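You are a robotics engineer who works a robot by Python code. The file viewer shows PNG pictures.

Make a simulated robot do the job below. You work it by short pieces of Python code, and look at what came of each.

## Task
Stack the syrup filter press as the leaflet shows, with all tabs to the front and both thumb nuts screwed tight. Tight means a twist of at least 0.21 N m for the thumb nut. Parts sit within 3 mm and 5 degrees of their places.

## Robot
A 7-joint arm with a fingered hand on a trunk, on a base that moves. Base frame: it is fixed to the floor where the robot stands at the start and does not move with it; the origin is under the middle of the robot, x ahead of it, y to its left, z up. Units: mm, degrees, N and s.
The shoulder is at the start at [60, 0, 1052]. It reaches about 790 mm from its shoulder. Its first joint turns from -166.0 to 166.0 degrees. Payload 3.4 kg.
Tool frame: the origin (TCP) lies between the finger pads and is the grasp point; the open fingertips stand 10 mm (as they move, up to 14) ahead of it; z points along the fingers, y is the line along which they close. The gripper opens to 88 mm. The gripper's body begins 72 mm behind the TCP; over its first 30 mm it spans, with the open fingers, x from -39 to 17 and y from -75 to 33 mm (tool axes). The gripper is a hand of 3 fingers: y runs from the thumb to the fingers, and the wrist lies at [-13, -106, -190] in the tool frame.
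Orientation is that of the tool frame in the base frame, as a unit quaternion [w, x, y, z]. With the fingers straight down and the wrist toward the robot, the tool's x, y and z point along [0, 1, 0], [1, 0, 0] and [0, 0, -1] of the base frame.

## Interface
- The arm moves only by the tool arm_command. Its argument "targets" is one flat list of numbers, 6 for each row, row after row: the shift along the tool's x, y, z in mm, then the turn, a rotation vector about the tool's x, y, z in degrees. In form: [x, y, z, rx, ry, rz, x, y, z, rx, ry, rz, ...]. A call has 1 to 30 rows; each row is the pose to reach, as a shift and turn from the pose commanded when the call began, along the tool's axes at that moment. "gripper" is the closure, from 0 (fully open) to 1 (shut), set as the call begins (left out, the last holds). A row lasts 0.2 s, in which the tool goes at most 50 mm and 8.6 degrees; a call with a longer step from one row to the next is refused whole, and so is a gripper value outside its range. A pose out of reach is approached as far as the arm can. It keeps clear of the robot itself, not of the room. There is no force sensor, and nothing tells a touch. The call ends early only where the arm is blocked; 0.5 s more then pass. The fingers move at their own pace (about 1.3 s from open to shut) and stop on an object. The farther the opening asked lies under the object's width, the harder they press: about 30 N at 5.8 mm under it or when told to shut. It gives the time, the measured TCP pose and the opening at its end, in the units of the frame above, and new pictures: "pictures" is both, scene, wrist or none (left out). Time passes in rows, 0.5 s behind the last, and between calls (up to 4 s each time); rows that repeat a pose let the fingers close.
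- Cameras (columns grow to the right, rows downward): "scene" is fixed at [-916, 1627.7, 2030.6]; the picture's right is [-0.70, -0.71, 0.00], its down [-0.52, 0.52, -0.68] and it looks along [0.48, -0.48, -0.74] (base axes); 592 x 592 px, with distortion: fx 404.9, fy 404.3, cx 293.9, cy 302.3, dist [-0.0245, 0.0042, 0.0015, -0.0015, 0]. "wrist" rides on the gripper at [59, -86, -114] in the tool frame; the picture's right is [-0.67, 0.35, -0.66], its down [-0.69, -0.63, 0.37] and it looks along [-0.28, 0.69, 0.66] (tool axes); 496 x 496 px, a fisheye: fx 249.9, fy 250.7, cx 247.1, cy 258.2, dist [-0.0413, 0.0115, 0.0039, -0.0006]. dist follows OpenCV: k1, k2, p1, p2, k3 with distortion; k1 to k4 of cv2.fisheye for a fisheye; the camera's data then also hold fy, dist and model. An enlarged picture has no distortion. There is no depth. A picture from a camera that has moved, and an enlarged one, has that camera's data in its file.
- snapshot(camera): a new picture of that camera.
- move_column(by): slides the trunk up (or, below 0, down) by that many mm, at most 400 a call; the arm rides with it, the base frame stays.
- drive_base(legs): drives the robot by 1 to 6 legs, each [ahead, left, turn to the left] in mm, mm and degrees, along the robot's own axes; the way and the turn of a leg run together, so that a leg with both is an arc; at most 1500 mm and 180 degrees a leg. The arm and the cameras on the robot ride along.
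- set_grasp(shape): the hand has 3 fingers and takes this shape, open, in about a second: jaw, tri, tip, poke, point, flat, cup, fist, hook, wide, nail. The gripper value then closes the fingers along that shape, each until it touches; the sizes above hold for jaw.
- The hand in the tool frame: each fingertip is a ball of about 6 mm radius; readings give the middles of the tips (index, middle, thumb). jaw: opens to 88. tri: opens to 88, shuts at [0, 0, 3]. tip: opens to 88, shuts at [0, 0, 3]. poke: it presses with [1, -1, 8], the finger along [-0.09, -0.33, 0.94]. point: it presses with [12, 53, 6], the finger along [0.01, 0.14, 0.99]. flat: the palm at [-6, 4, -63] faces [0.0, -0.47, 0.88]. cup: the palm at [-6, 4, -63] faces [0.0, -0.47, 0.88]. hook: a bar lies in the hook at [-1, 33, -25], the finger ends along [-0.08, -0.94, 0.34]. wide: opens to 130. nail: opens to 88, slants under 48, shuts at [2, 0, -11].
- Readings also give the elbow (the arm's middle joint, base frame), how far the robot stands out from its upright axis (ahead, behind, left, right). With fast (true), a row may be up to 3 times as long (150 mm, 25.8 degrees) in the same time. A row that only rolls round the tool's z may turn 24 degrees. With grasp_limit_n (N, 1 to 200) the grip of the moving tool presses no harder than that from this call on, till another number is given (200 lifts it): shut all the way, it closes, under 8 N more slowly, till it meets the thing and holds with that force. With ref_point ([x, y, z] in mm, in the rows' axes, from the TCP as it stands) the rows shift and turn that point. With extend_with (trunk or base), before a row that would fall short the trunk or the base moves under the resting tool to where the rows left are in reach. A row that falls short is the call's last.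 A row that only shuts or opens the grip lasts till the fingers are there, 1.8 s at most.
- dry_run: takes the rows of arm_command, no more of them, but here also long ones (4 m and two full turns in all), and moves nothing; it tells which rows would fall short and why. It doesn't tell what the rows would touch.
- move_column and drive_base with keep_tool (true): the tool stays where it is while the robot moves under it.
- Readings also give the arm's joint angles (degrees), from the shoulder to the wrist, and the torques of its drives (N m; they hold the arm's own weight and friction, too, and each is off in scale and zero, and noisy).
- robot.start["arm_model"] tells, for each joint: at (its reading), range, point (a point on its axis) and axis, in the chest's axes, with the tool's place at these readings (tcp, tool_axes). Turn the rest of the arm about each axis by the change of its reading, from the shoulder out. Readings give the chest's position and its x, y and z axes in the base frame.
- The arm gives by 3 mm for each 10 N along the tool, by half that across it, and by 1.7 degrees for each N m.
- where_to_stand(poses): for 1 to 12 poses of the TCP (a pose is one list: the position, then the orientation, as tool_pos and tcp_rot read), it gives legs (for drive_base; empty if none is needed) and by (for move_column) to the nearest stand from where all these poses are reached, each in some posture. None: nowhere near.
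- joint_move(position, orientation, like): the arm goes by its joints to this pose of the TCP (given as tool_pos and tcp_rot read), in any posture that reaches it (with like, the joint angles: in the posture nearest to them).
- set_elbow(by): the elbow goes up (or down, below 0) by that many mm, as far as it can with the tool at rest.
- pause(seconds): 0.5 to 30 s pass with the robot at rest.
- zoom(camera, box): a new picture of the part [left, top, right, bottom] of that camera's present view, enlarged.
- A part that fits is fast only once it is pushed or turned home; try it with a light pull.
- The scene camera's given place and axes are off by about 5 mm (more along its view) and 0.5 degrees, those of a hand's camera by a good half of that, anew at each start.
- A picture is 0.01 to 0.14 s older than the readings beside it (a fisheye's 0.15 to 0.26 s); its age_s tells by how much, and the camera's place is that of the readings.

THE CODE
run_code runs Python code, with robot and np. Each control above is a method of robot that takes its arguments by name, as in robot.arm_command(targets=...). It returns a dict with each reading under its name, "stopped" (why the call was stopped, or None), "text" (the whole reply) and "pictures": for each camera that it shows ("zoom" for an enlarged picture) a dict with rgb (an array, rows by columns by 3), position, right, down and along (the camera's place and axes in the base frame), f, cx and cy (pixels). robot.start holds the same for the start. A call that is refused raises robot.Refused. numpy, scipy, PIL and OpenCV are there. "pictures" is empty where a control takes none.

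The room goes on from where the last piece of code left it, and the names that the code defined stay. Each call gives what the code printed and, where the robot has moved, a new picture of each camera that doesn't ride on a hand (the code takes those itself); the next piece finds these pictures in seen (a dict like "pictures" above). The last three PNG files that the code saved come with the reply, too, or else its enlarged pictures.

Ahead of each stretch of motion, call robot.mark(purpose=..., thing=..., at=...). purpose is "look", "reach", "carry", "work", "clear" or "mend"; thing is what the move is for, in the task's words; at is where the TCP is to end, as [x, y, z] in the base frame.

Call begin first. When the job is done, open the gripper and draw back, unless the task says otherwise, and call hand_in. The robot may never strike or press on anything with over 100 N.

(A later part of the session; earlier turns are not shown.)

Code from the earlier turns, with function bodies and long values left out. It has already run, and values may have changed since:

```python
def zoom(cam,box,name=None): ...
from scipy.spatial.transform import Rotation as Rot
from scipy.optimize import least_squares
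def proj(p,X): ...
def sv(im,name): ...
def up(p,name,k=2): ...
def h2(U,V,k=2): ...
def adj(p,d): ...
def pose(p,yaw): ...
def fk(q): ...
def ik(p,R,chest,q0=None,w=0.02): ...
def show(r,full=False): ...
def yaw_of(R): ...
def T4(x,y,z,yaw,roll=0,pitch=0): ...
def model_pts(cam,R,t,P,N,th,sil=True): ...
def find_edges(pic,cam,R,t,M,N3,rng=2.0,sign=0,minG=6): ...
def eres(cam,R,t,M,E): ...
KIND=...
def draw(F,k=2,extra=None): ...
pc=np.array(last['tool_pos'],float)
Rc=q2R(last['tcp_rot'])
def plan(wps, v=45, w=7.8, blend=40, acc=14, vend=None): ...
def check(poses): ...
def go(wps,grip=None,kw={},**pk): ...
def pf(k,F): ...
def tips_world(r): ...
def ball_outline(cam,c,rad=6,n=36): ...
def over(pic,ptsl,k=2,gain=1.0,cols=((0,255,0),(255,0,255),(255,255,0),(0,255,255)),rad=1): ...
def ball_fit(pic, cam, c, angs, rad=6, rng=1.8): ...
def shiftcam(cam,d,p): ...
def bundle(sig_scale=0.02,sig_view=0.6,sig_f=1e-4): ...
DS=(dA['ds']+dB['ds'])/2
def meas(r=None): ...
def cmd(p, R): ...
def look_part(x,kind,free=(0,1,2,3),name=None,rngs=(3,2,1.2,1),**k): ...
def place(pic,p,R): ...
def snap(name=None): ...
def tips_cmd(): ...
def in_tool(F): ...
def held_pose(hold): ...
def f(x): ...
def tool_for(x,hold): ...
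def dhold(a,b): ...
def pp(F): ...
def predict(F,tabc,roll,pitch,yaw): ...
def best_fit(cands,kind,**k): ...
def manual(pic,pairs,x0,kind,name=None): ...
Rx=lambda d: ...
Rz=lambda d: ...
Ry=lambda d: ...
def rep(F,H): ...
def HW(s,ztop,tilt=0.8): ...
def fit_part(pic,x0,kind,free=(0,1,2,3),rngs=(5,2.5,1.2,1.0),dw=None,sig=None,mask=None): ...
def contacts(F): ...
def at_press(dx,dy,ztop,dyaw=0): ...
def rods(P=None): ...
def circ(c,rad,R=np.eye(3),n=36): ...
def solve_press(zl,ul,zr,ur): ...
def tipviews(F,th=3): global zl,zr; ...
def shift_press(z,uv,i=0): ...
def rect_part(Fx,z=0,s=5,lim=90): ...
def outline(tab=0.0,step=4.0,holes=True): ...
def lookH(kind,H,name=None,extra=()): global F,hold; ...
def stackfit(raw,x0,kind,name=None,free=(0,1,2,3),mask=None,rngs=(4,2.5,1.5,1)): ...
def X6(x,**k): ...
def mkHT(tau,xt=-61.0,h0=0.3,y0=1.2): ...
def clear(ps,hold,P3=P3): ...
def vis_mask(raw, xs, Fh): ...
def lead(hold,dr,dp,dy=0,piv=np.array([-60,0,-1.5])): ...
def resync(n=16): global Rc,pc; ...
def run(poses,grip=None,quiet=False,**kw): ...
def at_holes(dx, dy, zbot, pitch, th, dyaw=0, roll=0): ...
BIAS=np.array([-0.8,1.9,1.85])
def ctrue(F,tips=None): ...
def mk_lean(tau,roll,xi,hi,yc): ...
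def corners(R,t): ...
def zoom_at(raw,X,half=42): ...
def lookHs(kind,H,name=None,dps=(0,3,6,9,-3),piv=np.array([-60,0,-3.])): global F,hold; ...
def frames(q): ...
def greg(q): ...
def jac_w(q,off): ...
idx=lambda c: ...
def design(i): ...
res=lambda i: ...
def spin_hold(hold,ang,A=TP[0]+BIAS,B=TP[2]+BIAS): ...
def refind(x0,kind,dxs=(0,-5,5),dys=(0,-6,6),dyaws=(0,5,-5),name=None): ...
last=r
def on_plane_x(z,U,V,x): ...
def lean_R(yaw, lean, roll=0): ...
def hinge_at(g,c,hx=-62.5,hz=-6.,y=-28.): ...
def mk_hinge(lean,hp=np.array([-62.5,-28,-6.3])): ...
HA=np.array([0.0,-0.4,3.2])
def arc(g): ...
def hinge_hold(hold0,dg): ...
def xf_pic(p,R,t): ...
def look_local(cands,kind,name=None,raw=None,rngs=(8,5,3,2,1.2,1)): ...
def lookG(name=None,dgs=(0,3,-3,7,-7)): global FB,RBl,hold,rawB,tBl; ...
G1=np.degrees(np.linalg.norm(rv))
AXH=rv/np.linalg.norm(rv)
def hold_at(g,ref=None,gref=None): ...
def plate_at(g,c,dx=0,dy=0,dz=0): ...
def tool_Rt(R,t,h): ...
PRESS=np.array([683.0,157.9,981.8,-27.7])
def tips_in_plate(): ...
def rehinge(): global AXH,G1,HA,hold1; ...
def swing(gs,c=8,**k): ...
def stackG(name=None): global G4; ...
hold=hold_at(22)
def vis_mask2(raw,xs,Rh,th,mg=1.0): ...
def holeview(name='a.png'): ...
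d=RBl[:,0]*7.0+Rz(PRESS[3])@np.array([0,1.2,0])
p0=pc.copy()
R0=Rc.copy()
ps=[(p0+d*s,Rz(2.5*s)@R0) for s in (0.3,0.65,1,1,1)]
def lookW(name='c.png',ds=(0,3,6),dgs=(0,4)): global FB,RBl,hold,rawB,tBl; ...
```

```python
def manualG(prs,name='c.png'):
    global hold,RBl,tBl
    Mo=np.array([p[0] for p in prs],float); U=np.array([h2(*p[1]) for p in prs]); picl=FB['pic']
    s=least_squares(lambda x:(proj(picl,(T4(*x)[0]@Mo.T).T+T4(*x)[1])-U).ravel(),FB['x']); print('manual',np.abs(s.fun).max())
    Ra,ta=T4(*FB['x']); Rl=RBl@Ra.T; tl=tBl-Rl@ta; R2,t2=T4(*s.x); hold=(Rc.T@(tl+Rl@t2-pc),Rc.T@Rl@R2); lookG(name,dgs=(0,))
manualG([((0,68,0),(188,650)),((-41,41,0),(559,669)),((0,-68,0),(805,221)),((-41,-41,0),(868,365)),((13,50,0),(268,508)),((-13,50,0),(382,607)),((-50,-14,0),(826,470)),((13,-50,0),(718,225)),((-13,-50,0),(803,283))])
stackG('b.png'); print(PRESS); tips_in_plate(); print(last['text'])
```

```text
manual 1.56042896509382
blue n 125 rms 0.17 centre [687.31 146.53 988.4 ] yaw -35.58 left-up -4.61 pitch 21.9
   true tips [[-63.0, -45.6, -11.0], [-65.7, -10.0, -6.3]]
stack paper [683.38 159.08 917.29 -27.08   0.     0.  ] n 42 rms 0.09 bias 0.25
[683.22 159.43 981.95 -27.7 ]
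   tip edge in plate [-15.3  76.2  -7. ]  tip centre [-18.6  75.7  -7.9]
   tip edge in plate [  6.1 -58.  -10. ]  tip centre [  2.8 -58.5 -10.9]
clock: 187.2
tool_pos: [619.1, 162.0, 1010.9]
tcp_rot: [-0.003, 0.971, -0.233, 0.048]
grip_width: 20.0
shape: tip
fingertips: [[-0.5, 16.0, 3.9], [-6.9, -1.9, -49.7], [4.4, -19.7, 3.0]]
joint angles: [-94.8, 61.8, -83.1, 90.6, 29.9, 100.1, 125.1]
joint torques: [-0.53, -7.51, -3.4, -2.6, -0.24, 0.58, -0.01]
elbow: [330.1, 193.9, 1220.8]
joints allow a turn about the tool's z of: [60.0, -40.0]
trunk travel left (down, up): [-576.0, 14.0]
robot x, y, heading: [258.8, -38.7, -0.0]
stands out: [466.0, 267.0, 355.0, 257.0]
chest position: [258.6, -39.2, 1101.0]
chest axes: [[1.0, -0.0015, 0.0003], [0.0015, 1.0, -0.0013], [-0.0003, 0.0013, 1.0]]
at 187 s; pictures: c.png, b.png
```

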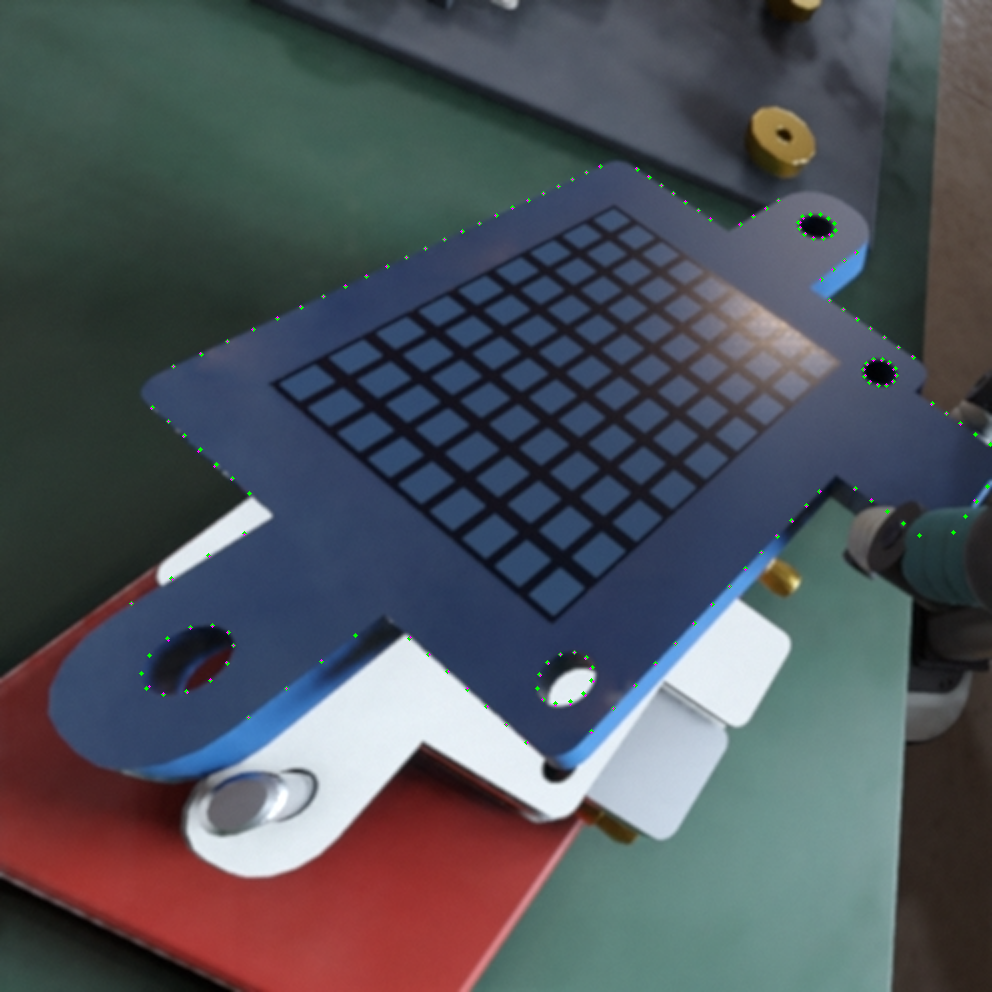

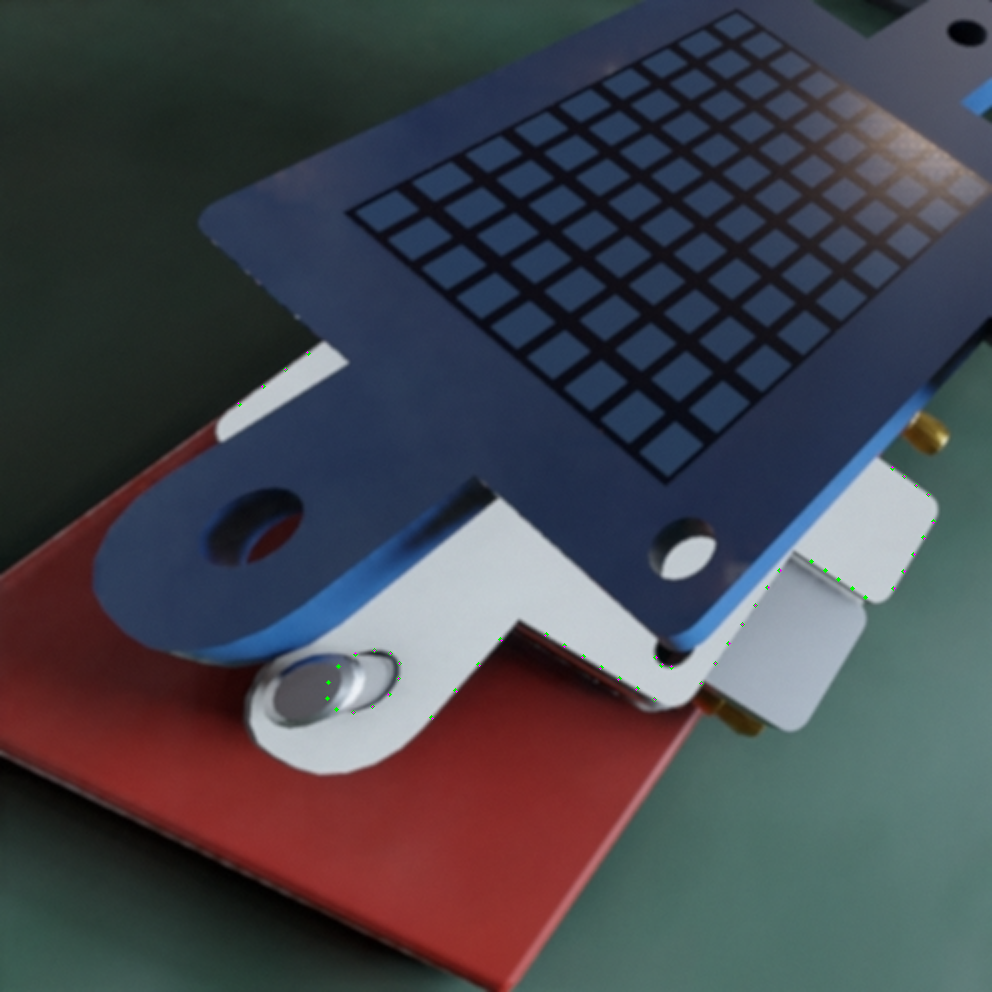

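```python
zs=zoom('scene',[282,134,302,150]); za=adj(zs,DS); print(zs['rgb'].shape,zs['f'])
T=np.array(last['fingertips']); TW=pc+(Rc@(T+BIAS).T).T
box=np.array([[x,y,z] for x in (-76,-50) for y in (-14,-42) for z in (0,-10)],float)
e=[]
for a,b_ in (((-76,-18,0),(-76,-38,0)),((-76,-18,-10),(-76,-38,-10)),((-72,-14,0),(-50,-14,0)),((-72,-42,0),(-50,-42,0)),((-72,-42,-10),(-50,-42,-10)),((-50,-14,0),(-50,46,0)),((-50,-14,-10),(-50,46,-10))):
    e+= [np.array(a)+s*(np.array(b_)-a) for s in np.linspace(0,1,12)]
sv(over(zs,[proj(za,tBl+np.array(e,float)@RBl.T),ball_outline(za,TW[0],6),ball_outline(za,TW[2],6.5),proj(za,circ(rods()[1],4))],gain=1.2,rad=2),'a.png')
z=zoom_at(rawB,TW[[0,2]],half=24); sv(over(z,[proj(z,tBl+np.array(e,float)@RBl.T),ball_outline(z,TW[0],6),ball_outline(z,TW[2],6.5)],gain=1.6,rad=2),'b.png')
```

```text
(592, 592, 3) 6093.6
at 187 s; pictures: a.png, b.png
```

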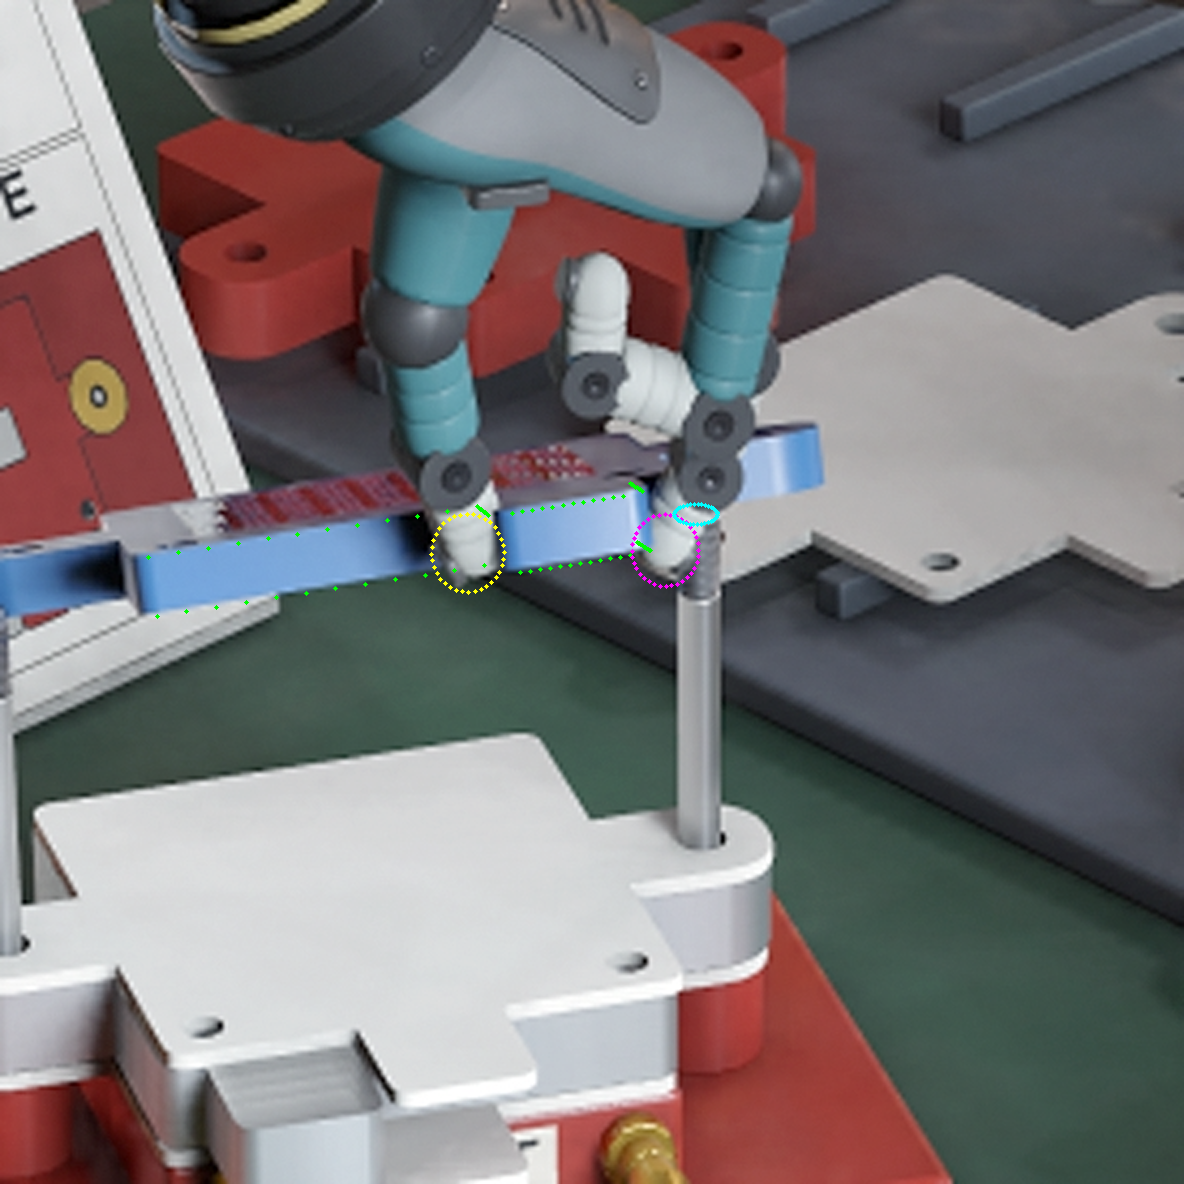

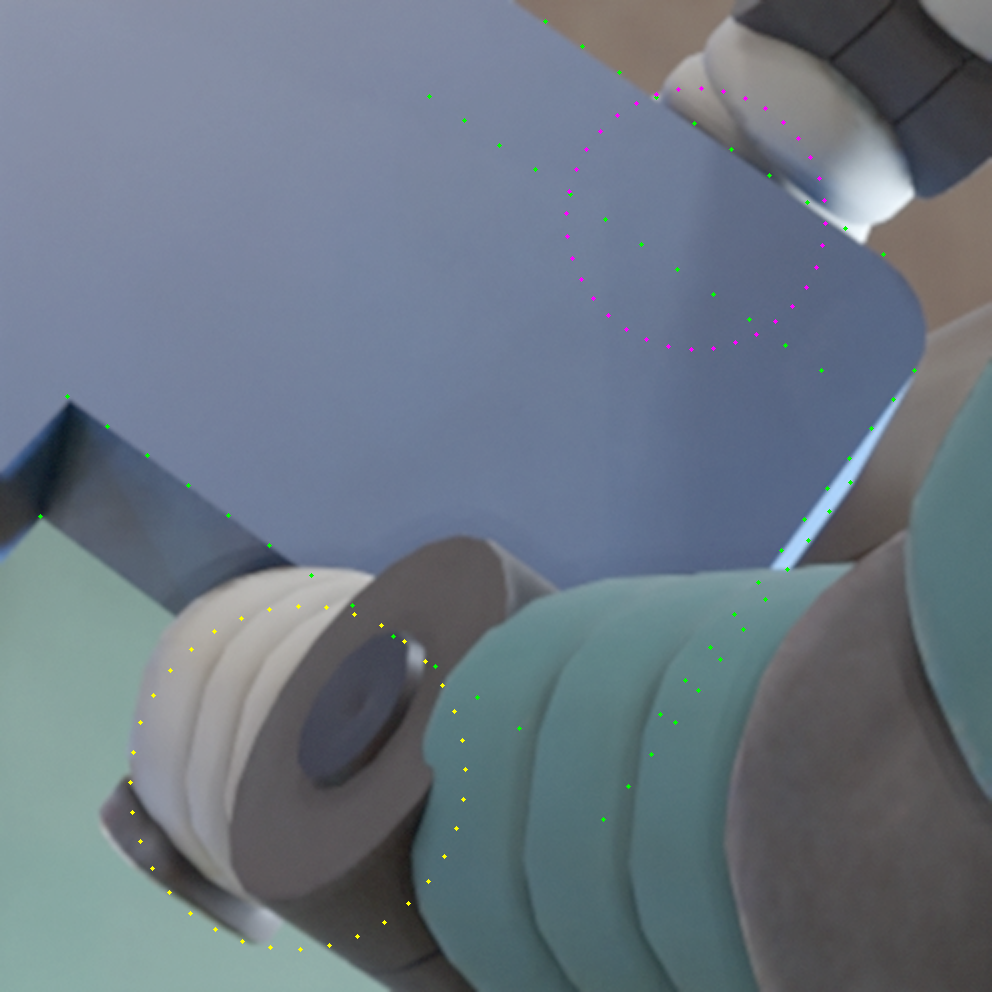

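```python
def Rpl(yaw,lu,g): return Rz(yaw)@Rx(lu)@Ry(g)
print(Rot.from_matrix(RBl.T@Rpl(-35.58,-4.61,21.9)).as_rotvec(degrees=True))
CR=np.array([6.1,-58,-10.]); CW=tBl+RBl@CR
def poseA(lu,yaw=-35.58,g=21.9,C=CR,W=CW): R=Rpl(yaw,lu,g); return tool_Rt(R,W-R@C,hold)
ps=[poseA(l) for l in (-3.5,-1.2,1.0,2.2,2.2,2.2)]; assert check(ps)
robot.mark(purpose='mend',thing='blue plate',at=[float(v) for v in ps[-1][0]])
run(ps); lookG('c.png',dgs=(0,3,-3)); stackG(); tips_in_plate(); zs=zoom('scene',[266,122,308,164],'a.png')
```

```text
[ 0.  -0.1  0. ]
t 188.5 pos [616.9, 157.2, 1017.1] yaw -116.70 z-axis [0.1655, 0.0829, -0.9827] grip 20.0 stop None
   tips [[-0.5, 16.0, 3.9], [-6.9, -1.9, -49.7], [4.0, -19.1, 3.4]] q [-99.9, 58.3, -86.9, 97.8, 31.9, 94.1, 124.6] tq [-1.1, -7.46, -3.57, -2.86, -0.05, 0.15, -0.04]
   meas-cmd [-0.11 -2.    1.8 ] [-0.1  -0.06 -0.  ] rows 6
blue n 128 rms 0.19 centre [685.59 146.63 993.3 ] yaw -34.73 left-up 1.51 pitch 23.0
   true tips [[-62.7, -45.1, -10.6], [-65.2, -10.1, -5.9]]
stack paper [683.95 159.82 916.19 -27.22   0.     0.  ] n 31 rms 0.12 bias 0.25
   tip edge in plate [ -7.2  77.6 -19.3]  tip centre [-10.5  77.2 -20.2]
   tip edge in plate [  6.7 -57.3  -9.5]  tip centre [  3.5 -57.7 -10.4]
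at 189 s; pictures: scene, c.png, a.png
```

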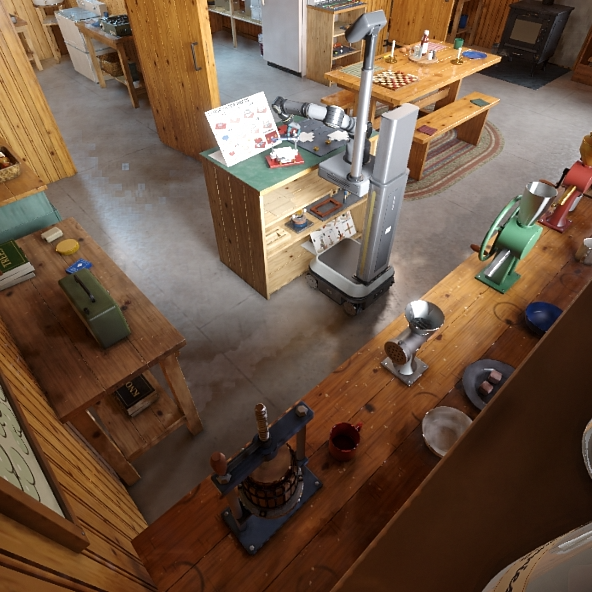

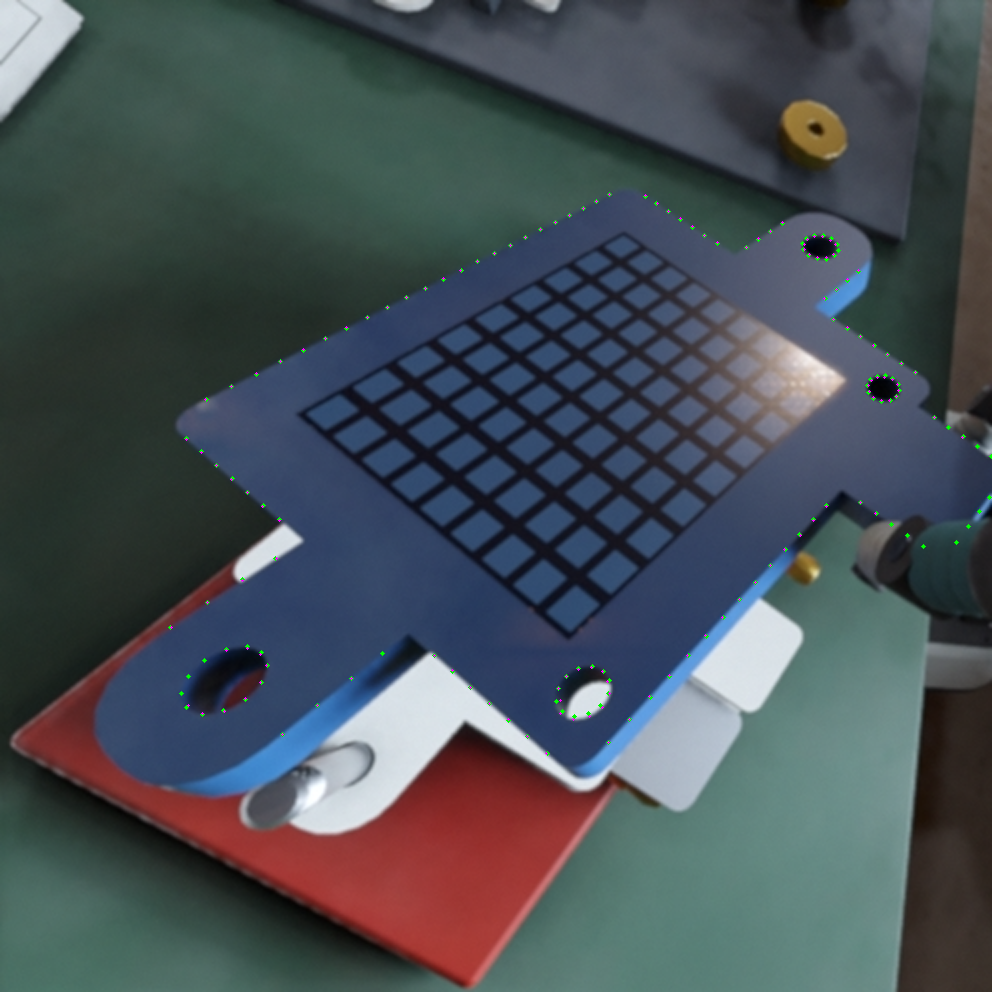

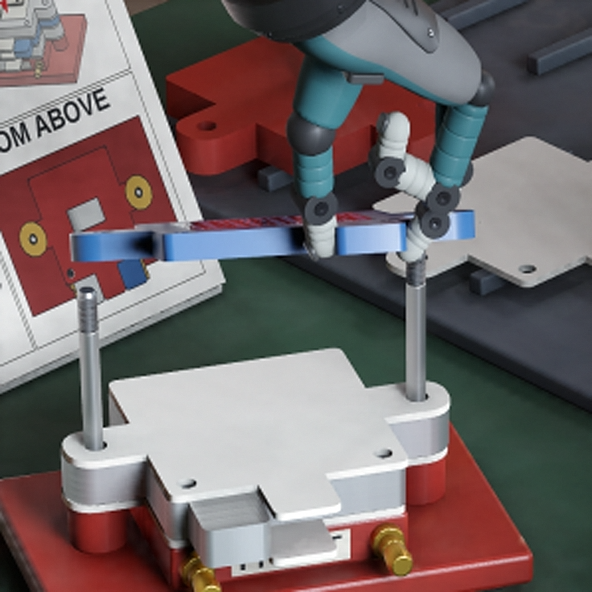

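```python
zh=holeview('a.png'); print(PRESS)
```

```text
[683.79 160.17 980.85 -27.7 ]
at 189 s; pictures: a.png
```

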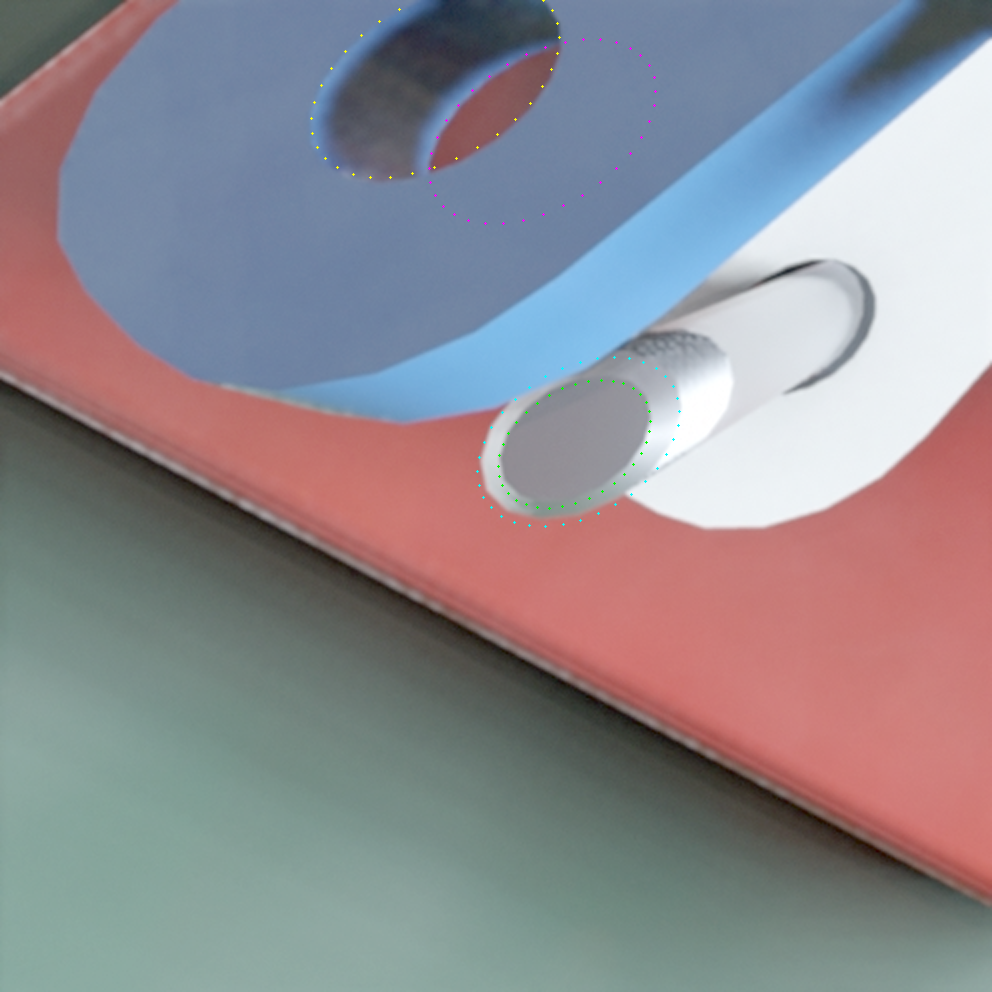

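```python
ER=rods()[1]+Rz(PRESS[3])@np.array([3.3,0,-0.3]); C0=np.array([6.7,-57.3,-10]); C1=np.array([3.4,-68.2,-10])
def mixB(s,lu=1.5): return poseA(lu,-34.73+s*(PRESS[3]+34.73),23.0,C0+s*(C1-C0),ER)
print(mixB(0)[0]-pc, mixB(1)[0]-pc)
ps=[mixB(s) for s in (0.1,0.32,0.56,0.78,0.93,1,1,1)]; assert check(ps)
robot.mark(purpose='work',thing='blue plate',at=[float(v) for v in ps[-1][0]])
run(ps); lookG('c.png',dgs=(0,3,-3)); stackG(); tips_in_plate(); zh=holeview('b.png'); zs=zoom('scene',[266,122,308,164],'a.png')
```

```text
[ 0.1  -0.08  0.54] [ 0.73  3.08 -0.46]
t 190.2 pos [619.0, 161.2, 1015.0] yaw -110.01 z-axis [0.1536, 0.0997, -0.9831] grip 20.0 stop None
   tips [[-0.5, 16.0, 3.9], [-6.9, -1.9, -49.7], [1.7, -17.8, 2.7]] q [-101.6, 57.6, -86.6, 98.7, 30.2, 91.0, 120.2] tq [-1.54, -7.16, -3.27, -4.23, 0.11, -0.03, -0.13]
   meas-cmd [ 1.26 -1.08  0.16] [-0.18  0.01 -0.33] rows 8
blue n 128 rms 0.19 centre [686.09 159.97 991.57] yaw -26.14 left-up 1.29 pitch 24.0
   true tips [[-62.3, -44.5, -10.5], [-66.2, -11.1, -5.9]]
stack paper [682.13 159.55 913.63 -26.82   0.     0.  ] n 10 rms 0.14 bias 0.25
   tip edge in plate [  7.6  65.7 -13.2]  tip centre [  4.3  65.8 -14.2]
   tip edge in plate [  3.  -70.2 -11.9]  tip centre [ -0.3 -70.1 -12.9]
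at 190 s; pictures: scene, c.png, b.png, a.png
```

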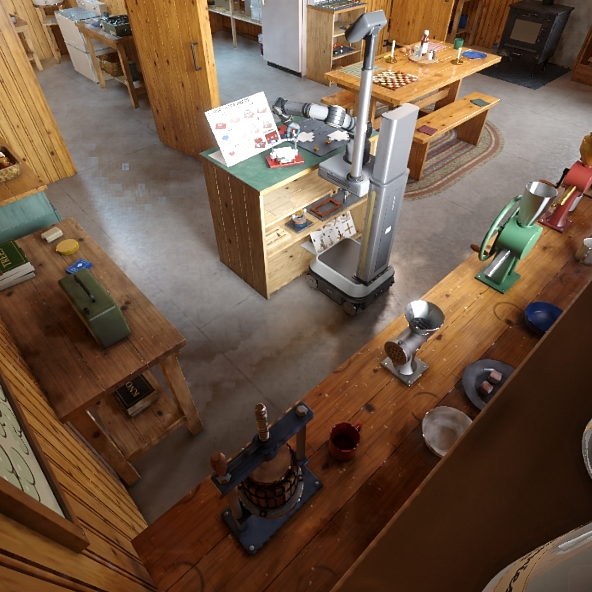

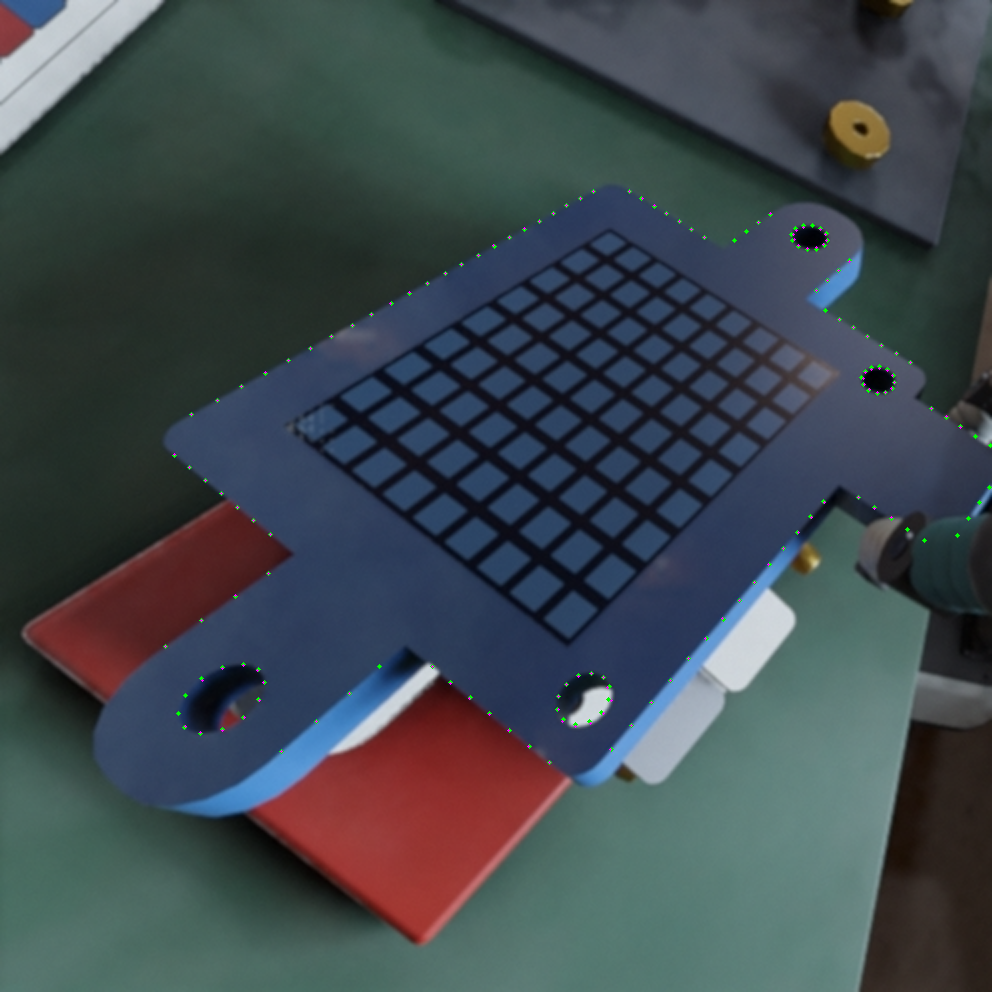

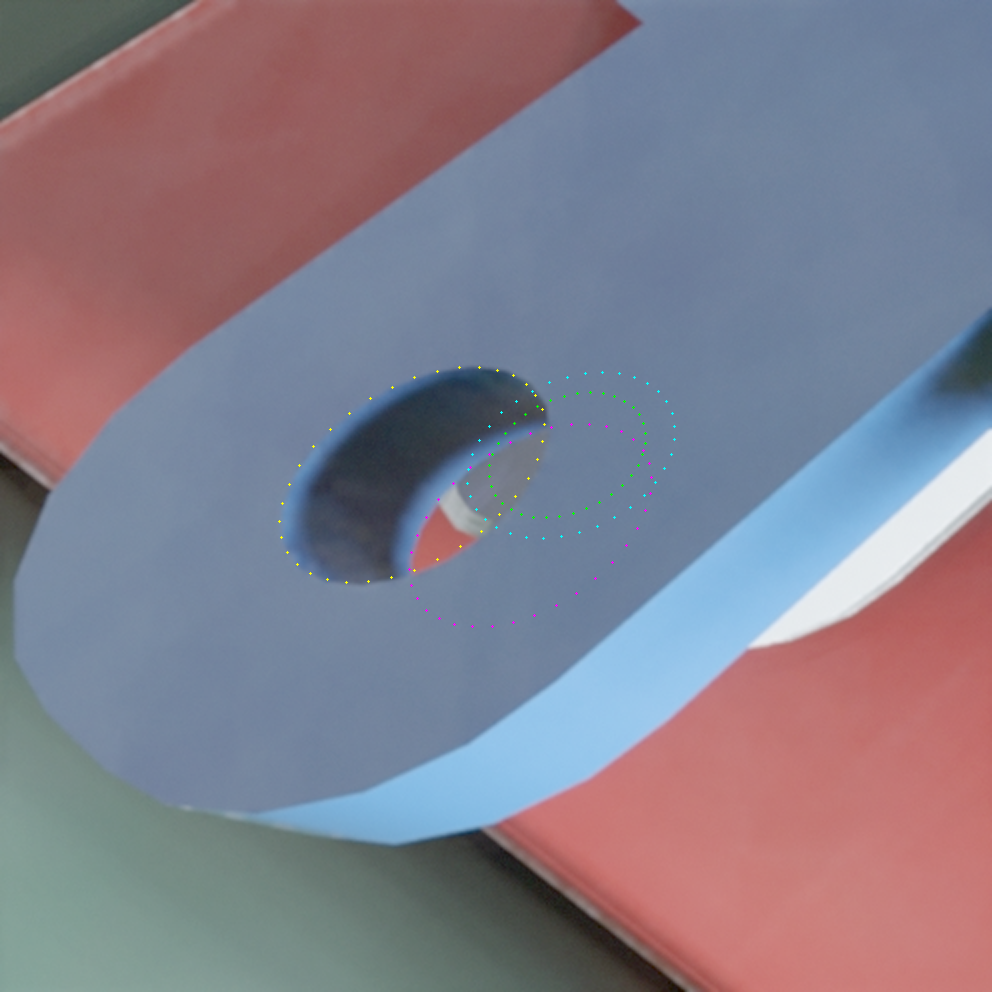

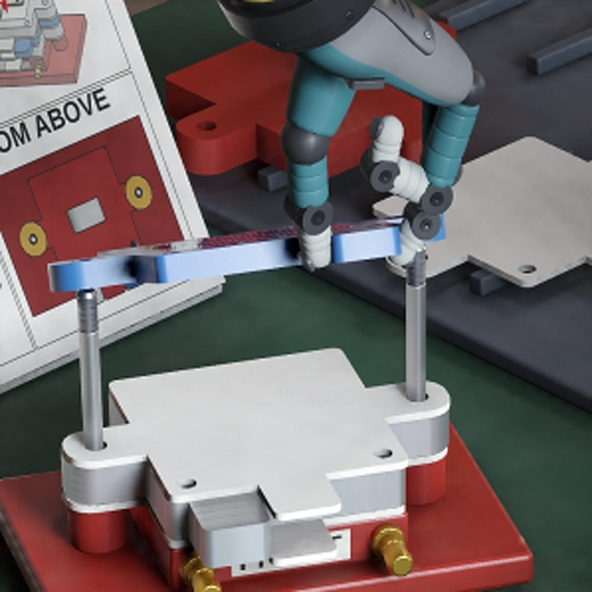

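```python
PRESS=np.array([683.79,160.17,980.85,-27.7]); tips_in_plate(); zh=holeview('b.png')
zs=zoom('scene',[266,122,308,164]); za=adj(zs,DS)
# scene camera: relative place of plate and rods
def outl(kind,z): P,_=outline(KIND[kind]['tab'],holes=False); return np.c_[P[:,:2],z+0*P[:,0]]
Rs,ts=T4(*X6([683.95,159.82,916.19,-27.3]))
sv(over(zs,[proj(za,tBl+outl('blue',-10)@RBl.T),proj(za,ts+outl('paper',0)@Rs.T),np.vstack([proj(za,circ(c-[0,0,d],4)) for c in rods() for d in (1,14)])],gain=1.1,rad=1),'a.png')
```

```text
tip edge in plate [  8.   66.8 -10.3]  tip centre [  4.7  66.9 -11.3]
   tip edge in plate [  3.3 -69.1  -9. ]  tip centre [  0.1 -69.  -10. ]
at 190 s; pictures: b.png, a.png
```

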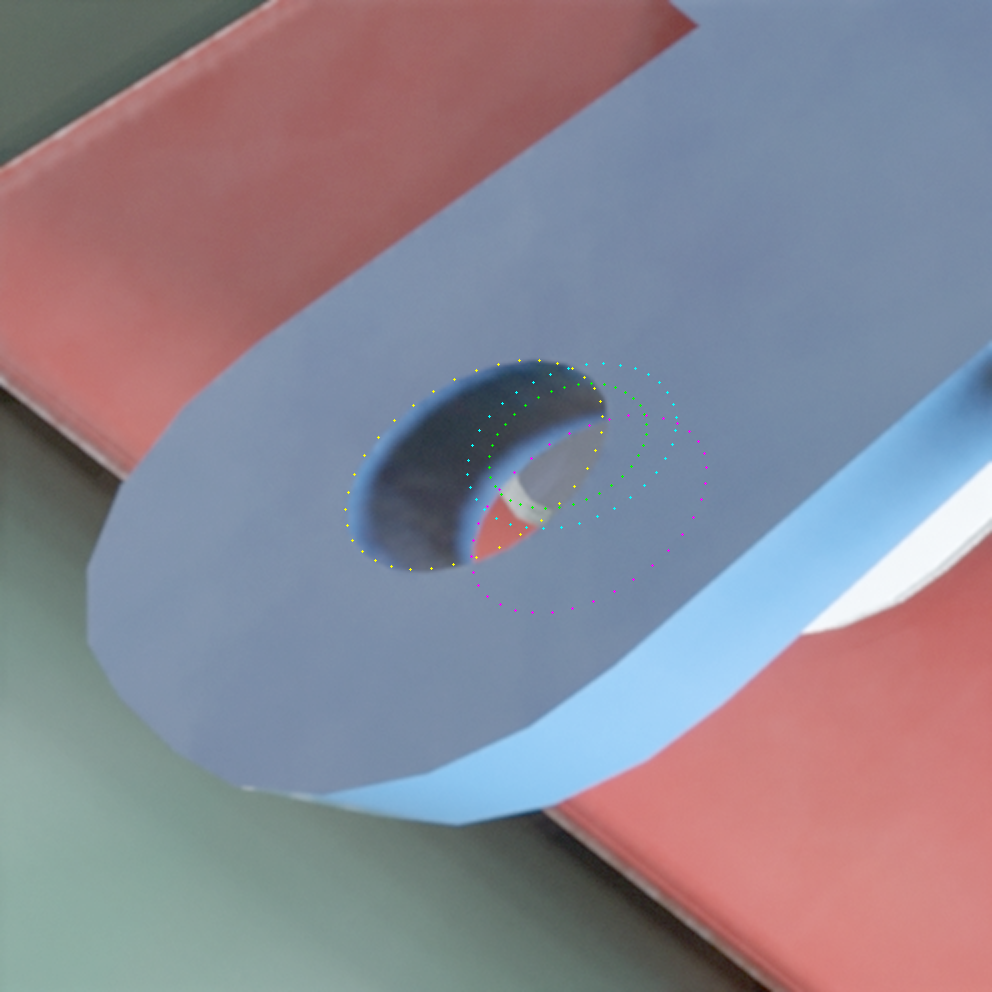

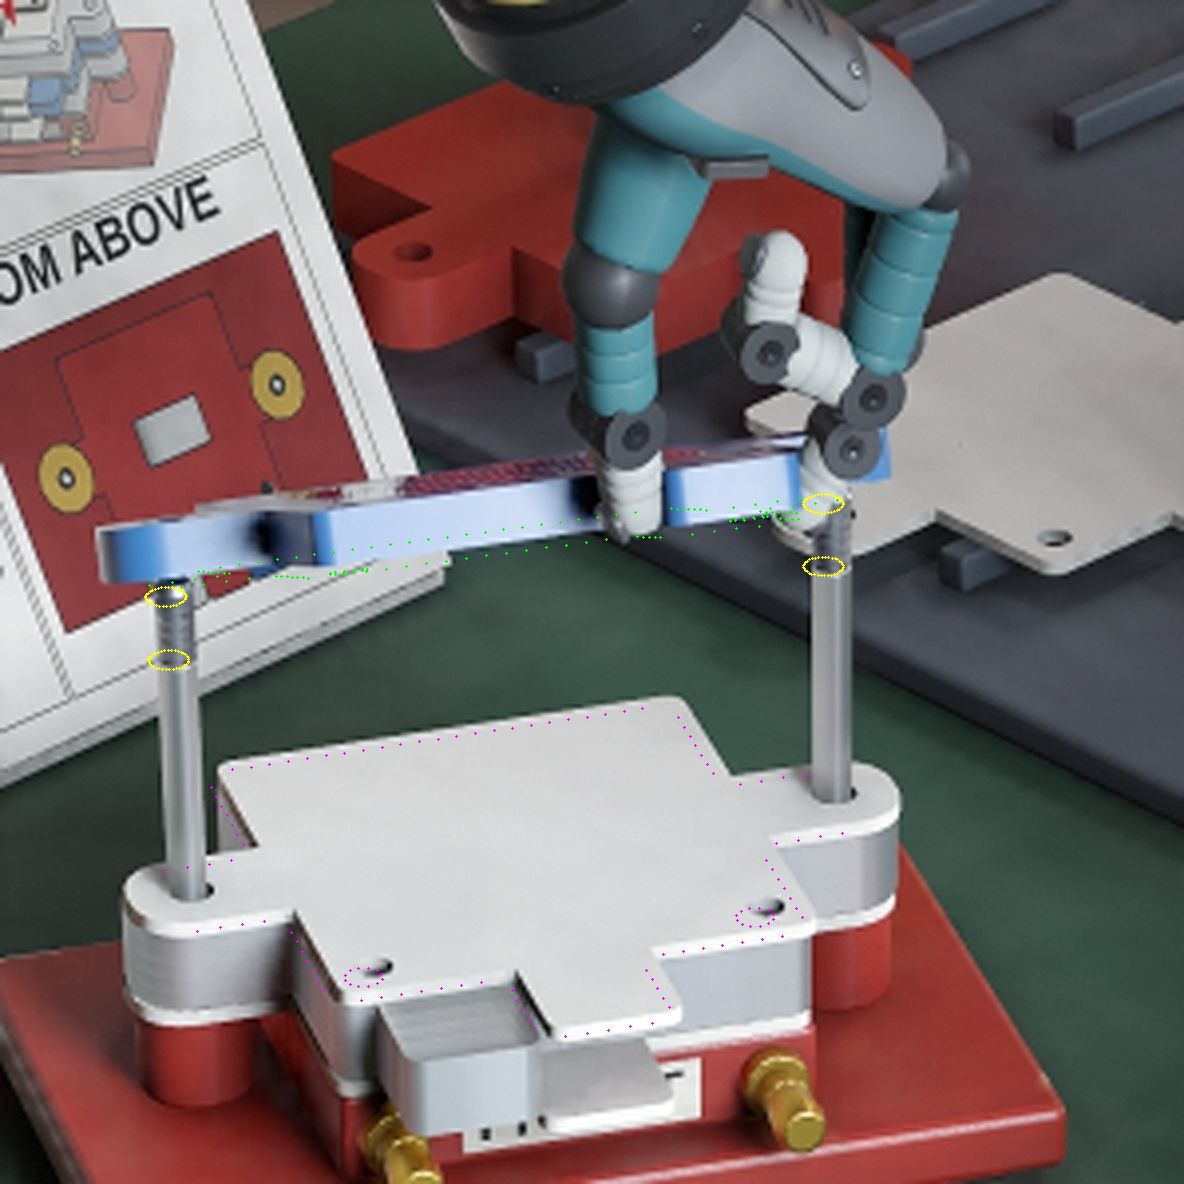

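```python
rehinge(); print(AXH,HA,G1)
def mouth(g,depth,lu=0,yaw=None,dx=0,dy=0):
    R=Rpl(PRESS[3] if yaw is None else yaw,lu,g); M=PRESS[:3]+Rz(PRESS[3])@np.array([dx,dy,-depth]); return tool_Rt(R,M-R@np.array([0,0,-10.]),hold_at(g))
seq=[(23.5,-1.0,0.9,-26.7,-1.3,0.6),(22,-0.3,0.4,-27.4,-0.6,0.3),(19.5,0.6,0,-27.9,-0.2,0),(16.5,2,0,-28.0,-0.2,0),(14,3,0,-27.9,-0.3,0)]
ps=[mouth(*a) for a in seq]; ps+=[ps[-1]]*2
for p,R in ps: print(Rz(PRESS[3]).T@(p-pc),yaw_of(R))
assert check(ps)
robot.mark(purpose='work',thing='blue plate',at=[float(v) for v in ps[-1][0]])
run(ps); hold=hold_at(14); lookG('c.png',dgs=(0,3,-3,6)); tips_in_plate(); zh=holeview('b.png'); zs=zoom('scene',[266,122,308,164],'a.png')
```

```text
[ 0.06 -1.   -0.04] [ 0.6 -0.9  3.3] 24.000593161650652
[ 0.1   0.41 -0.91] -110.16454671712842
[-0.25  1.12 -2.9 ] -110.61811516624712
[-1.16  1.56 -6.2 ] -110.7058875090173
[ -2.35   1.69 -10.77] -110.31359164410857
[ -3.22   1.6  -14.46] -109.81241353413654
[ -3.22   1.6  -14.46] -109.81241353413654
[ -3.22   1.6  -14.46] -109.81241353413654
t 191.7 pos [615.0, 163.9, 1001.5] yaw -110.32 z-axis [0.1419, 0.0673, -0.9876] grip 20.4 stop None
   tips [[-0.5, 16.0, 3.9], [-6.9, -1.9, -49.7], [-0.8, -18.5, 3.4]] q [-101.0, 59.4, -84.5, 98.4, 30.7, 90.9, 121.3] tq [-1.0, -7.21, -3.28, -2.99, -0.08, -0.14, -0.14]
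   meas-cmd [-0.63 -1.3   1.12] [-0.22 -0.01 -0.52] rows 7
blue n 121 rms 0.17 centre [686.2  162.45 991.39] yaw -25.40 left-up 0.61 pitch 10.9
   true tips [[-63.1, -44.9, -10.6], [-67.5, -10.8, -7.2]]
   tip edge in plate [  7.   64.6 -10.5]  tip centre [  3.6  64.7 -10.7]
   tip edge in plate [  1.4 -71.3 -10.1]  tip centre [ -2.  -71.1 -10.3]
at 192 s; pictures: scene, c.png, b.png, a.png
```

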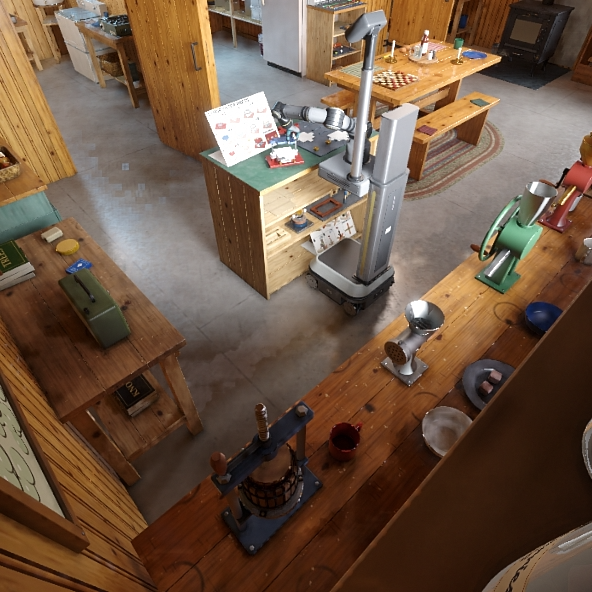

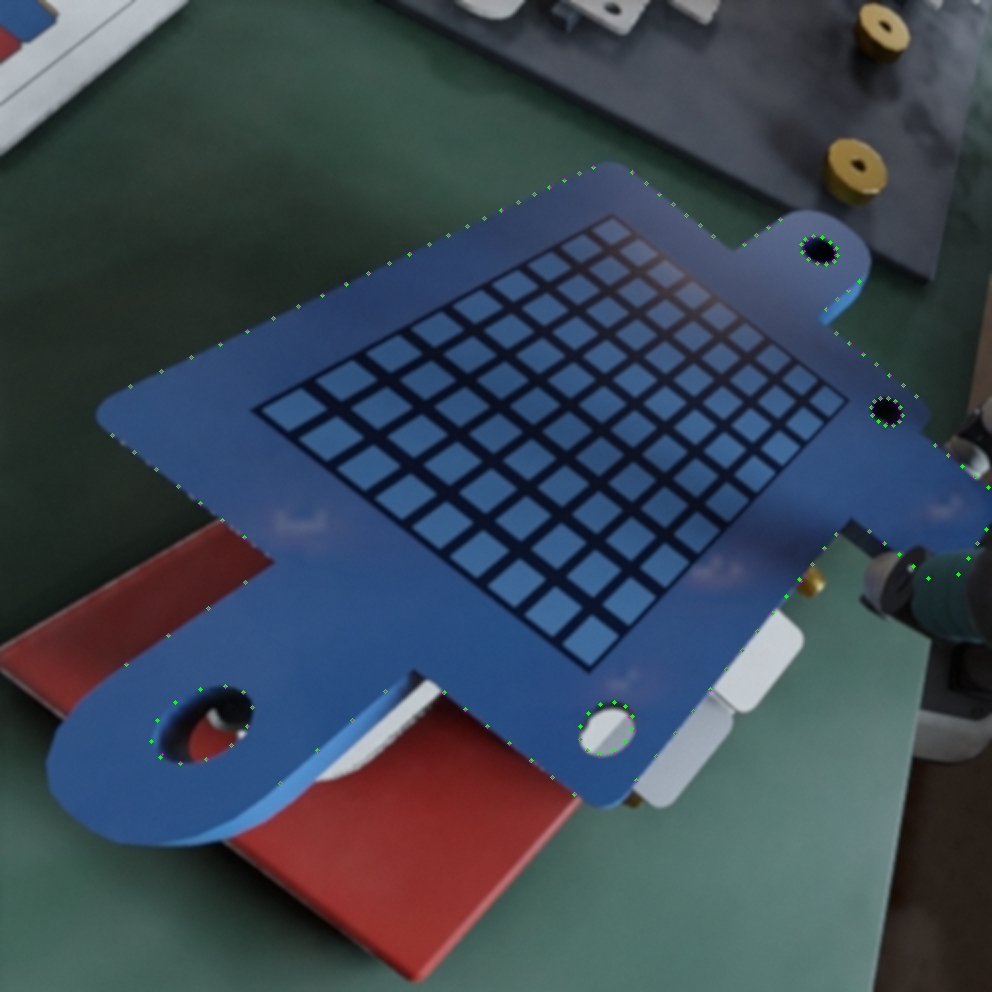

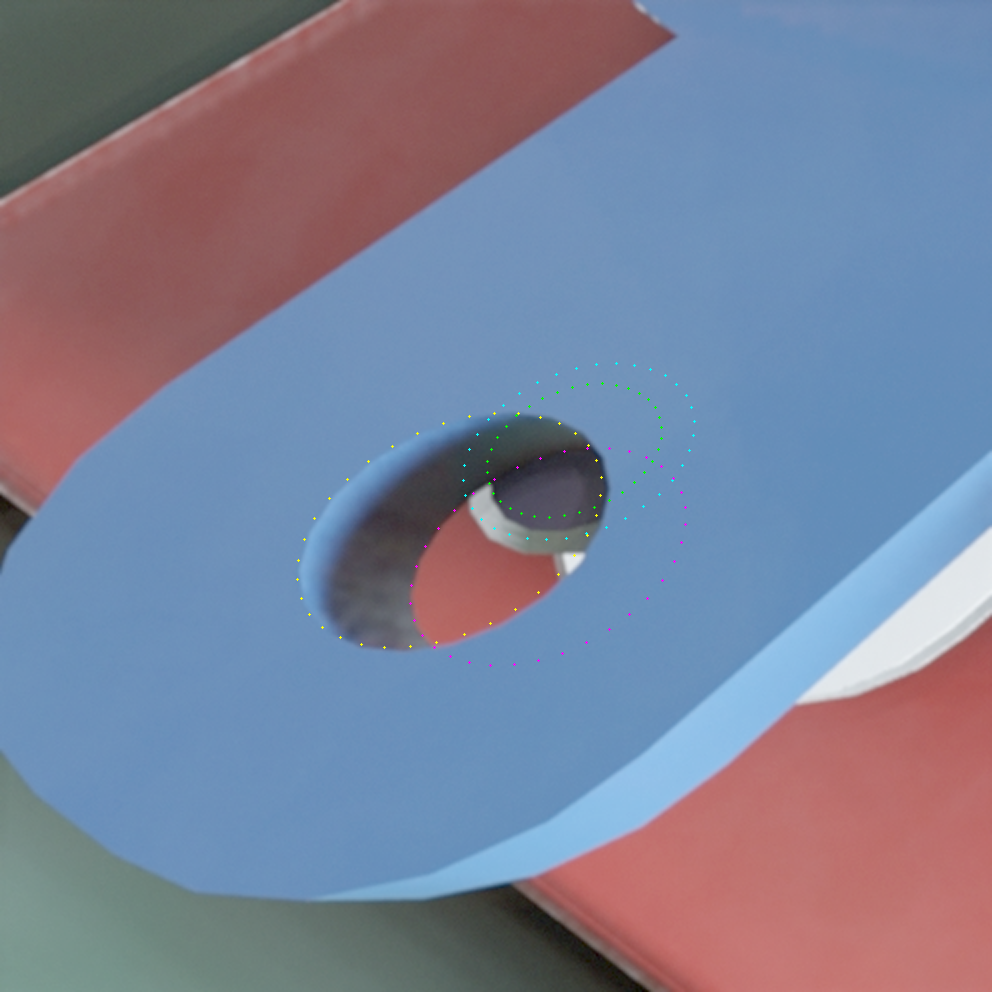

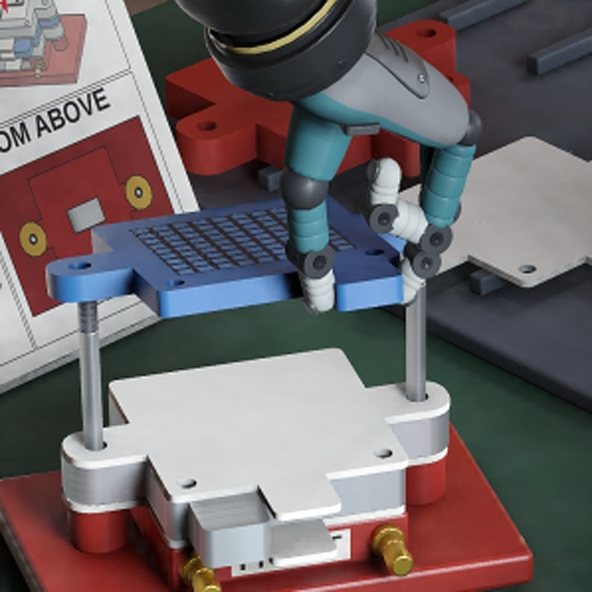

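```python
def nudge(dx,dy,dz=0,dyaw=0,ss=(0.3,0.65,1,1,1)):
    d=Rz(PRESS[3])@np.array([dx,dy,dz]); p0=pc.copy(); R0=Rc.copy()
    ps=[(p0+d*s,Rz(dyaw*s)@R0) for s in ss]
    robot.mark(purpose='work',thing='blue plate',at=[float(v) for v in ps[-1][0]]); run(ps)
def lookY(name='c.png'):
    global hold,RBl,tBl,rawB,FB
    A=HA+BIAS; c=[]
    for dy in (0,3,-3,-7,7):
        for dg in (0,4):
            h=hinge_hold(hold,dg); Q_=Rot.from_rotvec(np.radians(dy)*h[1][:,2]).as_matrix(); c.append((Rc@Q_@h[1],pc+Rc@(A+Q_@(h[0]-A))))
    RBl,tBl,FB,rawB=look_local(c,'blue'); hold=(Rc.T@(tBl-pc),Rc.T@RBl); lookG(name,dgs=(0,))
nudge(-4.0,-3.4,0.4)
lookY(); tips_in_plate(); zh=holeview('b.png'); zs=zoom('scene',[266,122,308,164],'a.png')
```

```text
t 192.8 pos [611.5, 163.3, 1001.6] yaw -110.10 z-axis [0.1419, 0.0676, -0.9876] grip 20.8 stop None
   tips [[1.4, 16.3, 3.0], [-6.9, -1.9, -49.7], [-2.1, -19.2, 2.1]] q [-102.1, 59.2, -84.9, 99.2, 30.4, 90.9, 121.4] tq [-1.34, -7.4, -3.26, -2.44, -0.07, 0.37, -0.1]
   meas-cmd [ 0.99 -0.75  0.82] [-0.23 -0.02 -0.3 ] rows 5
blue n 122 rms 0.15 centre [678.78 173.87 985.91] yaw -15.25 left-up -2.17 pitch 14.6
   true tips [[-63.1, -45.3, -9.9], [-65.4, -10.1, -4.3]]
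   tip edge in plate [26.4 53.9  3.3]  tip centre [23.1 54.7  2.9]
   tip edge in plate [ -0.7 -78.8  -8.9]  tip centre [ -4.  -78.1  -9.3]
at 193 s; pictures: scene, c.png, b.png, a.png
```

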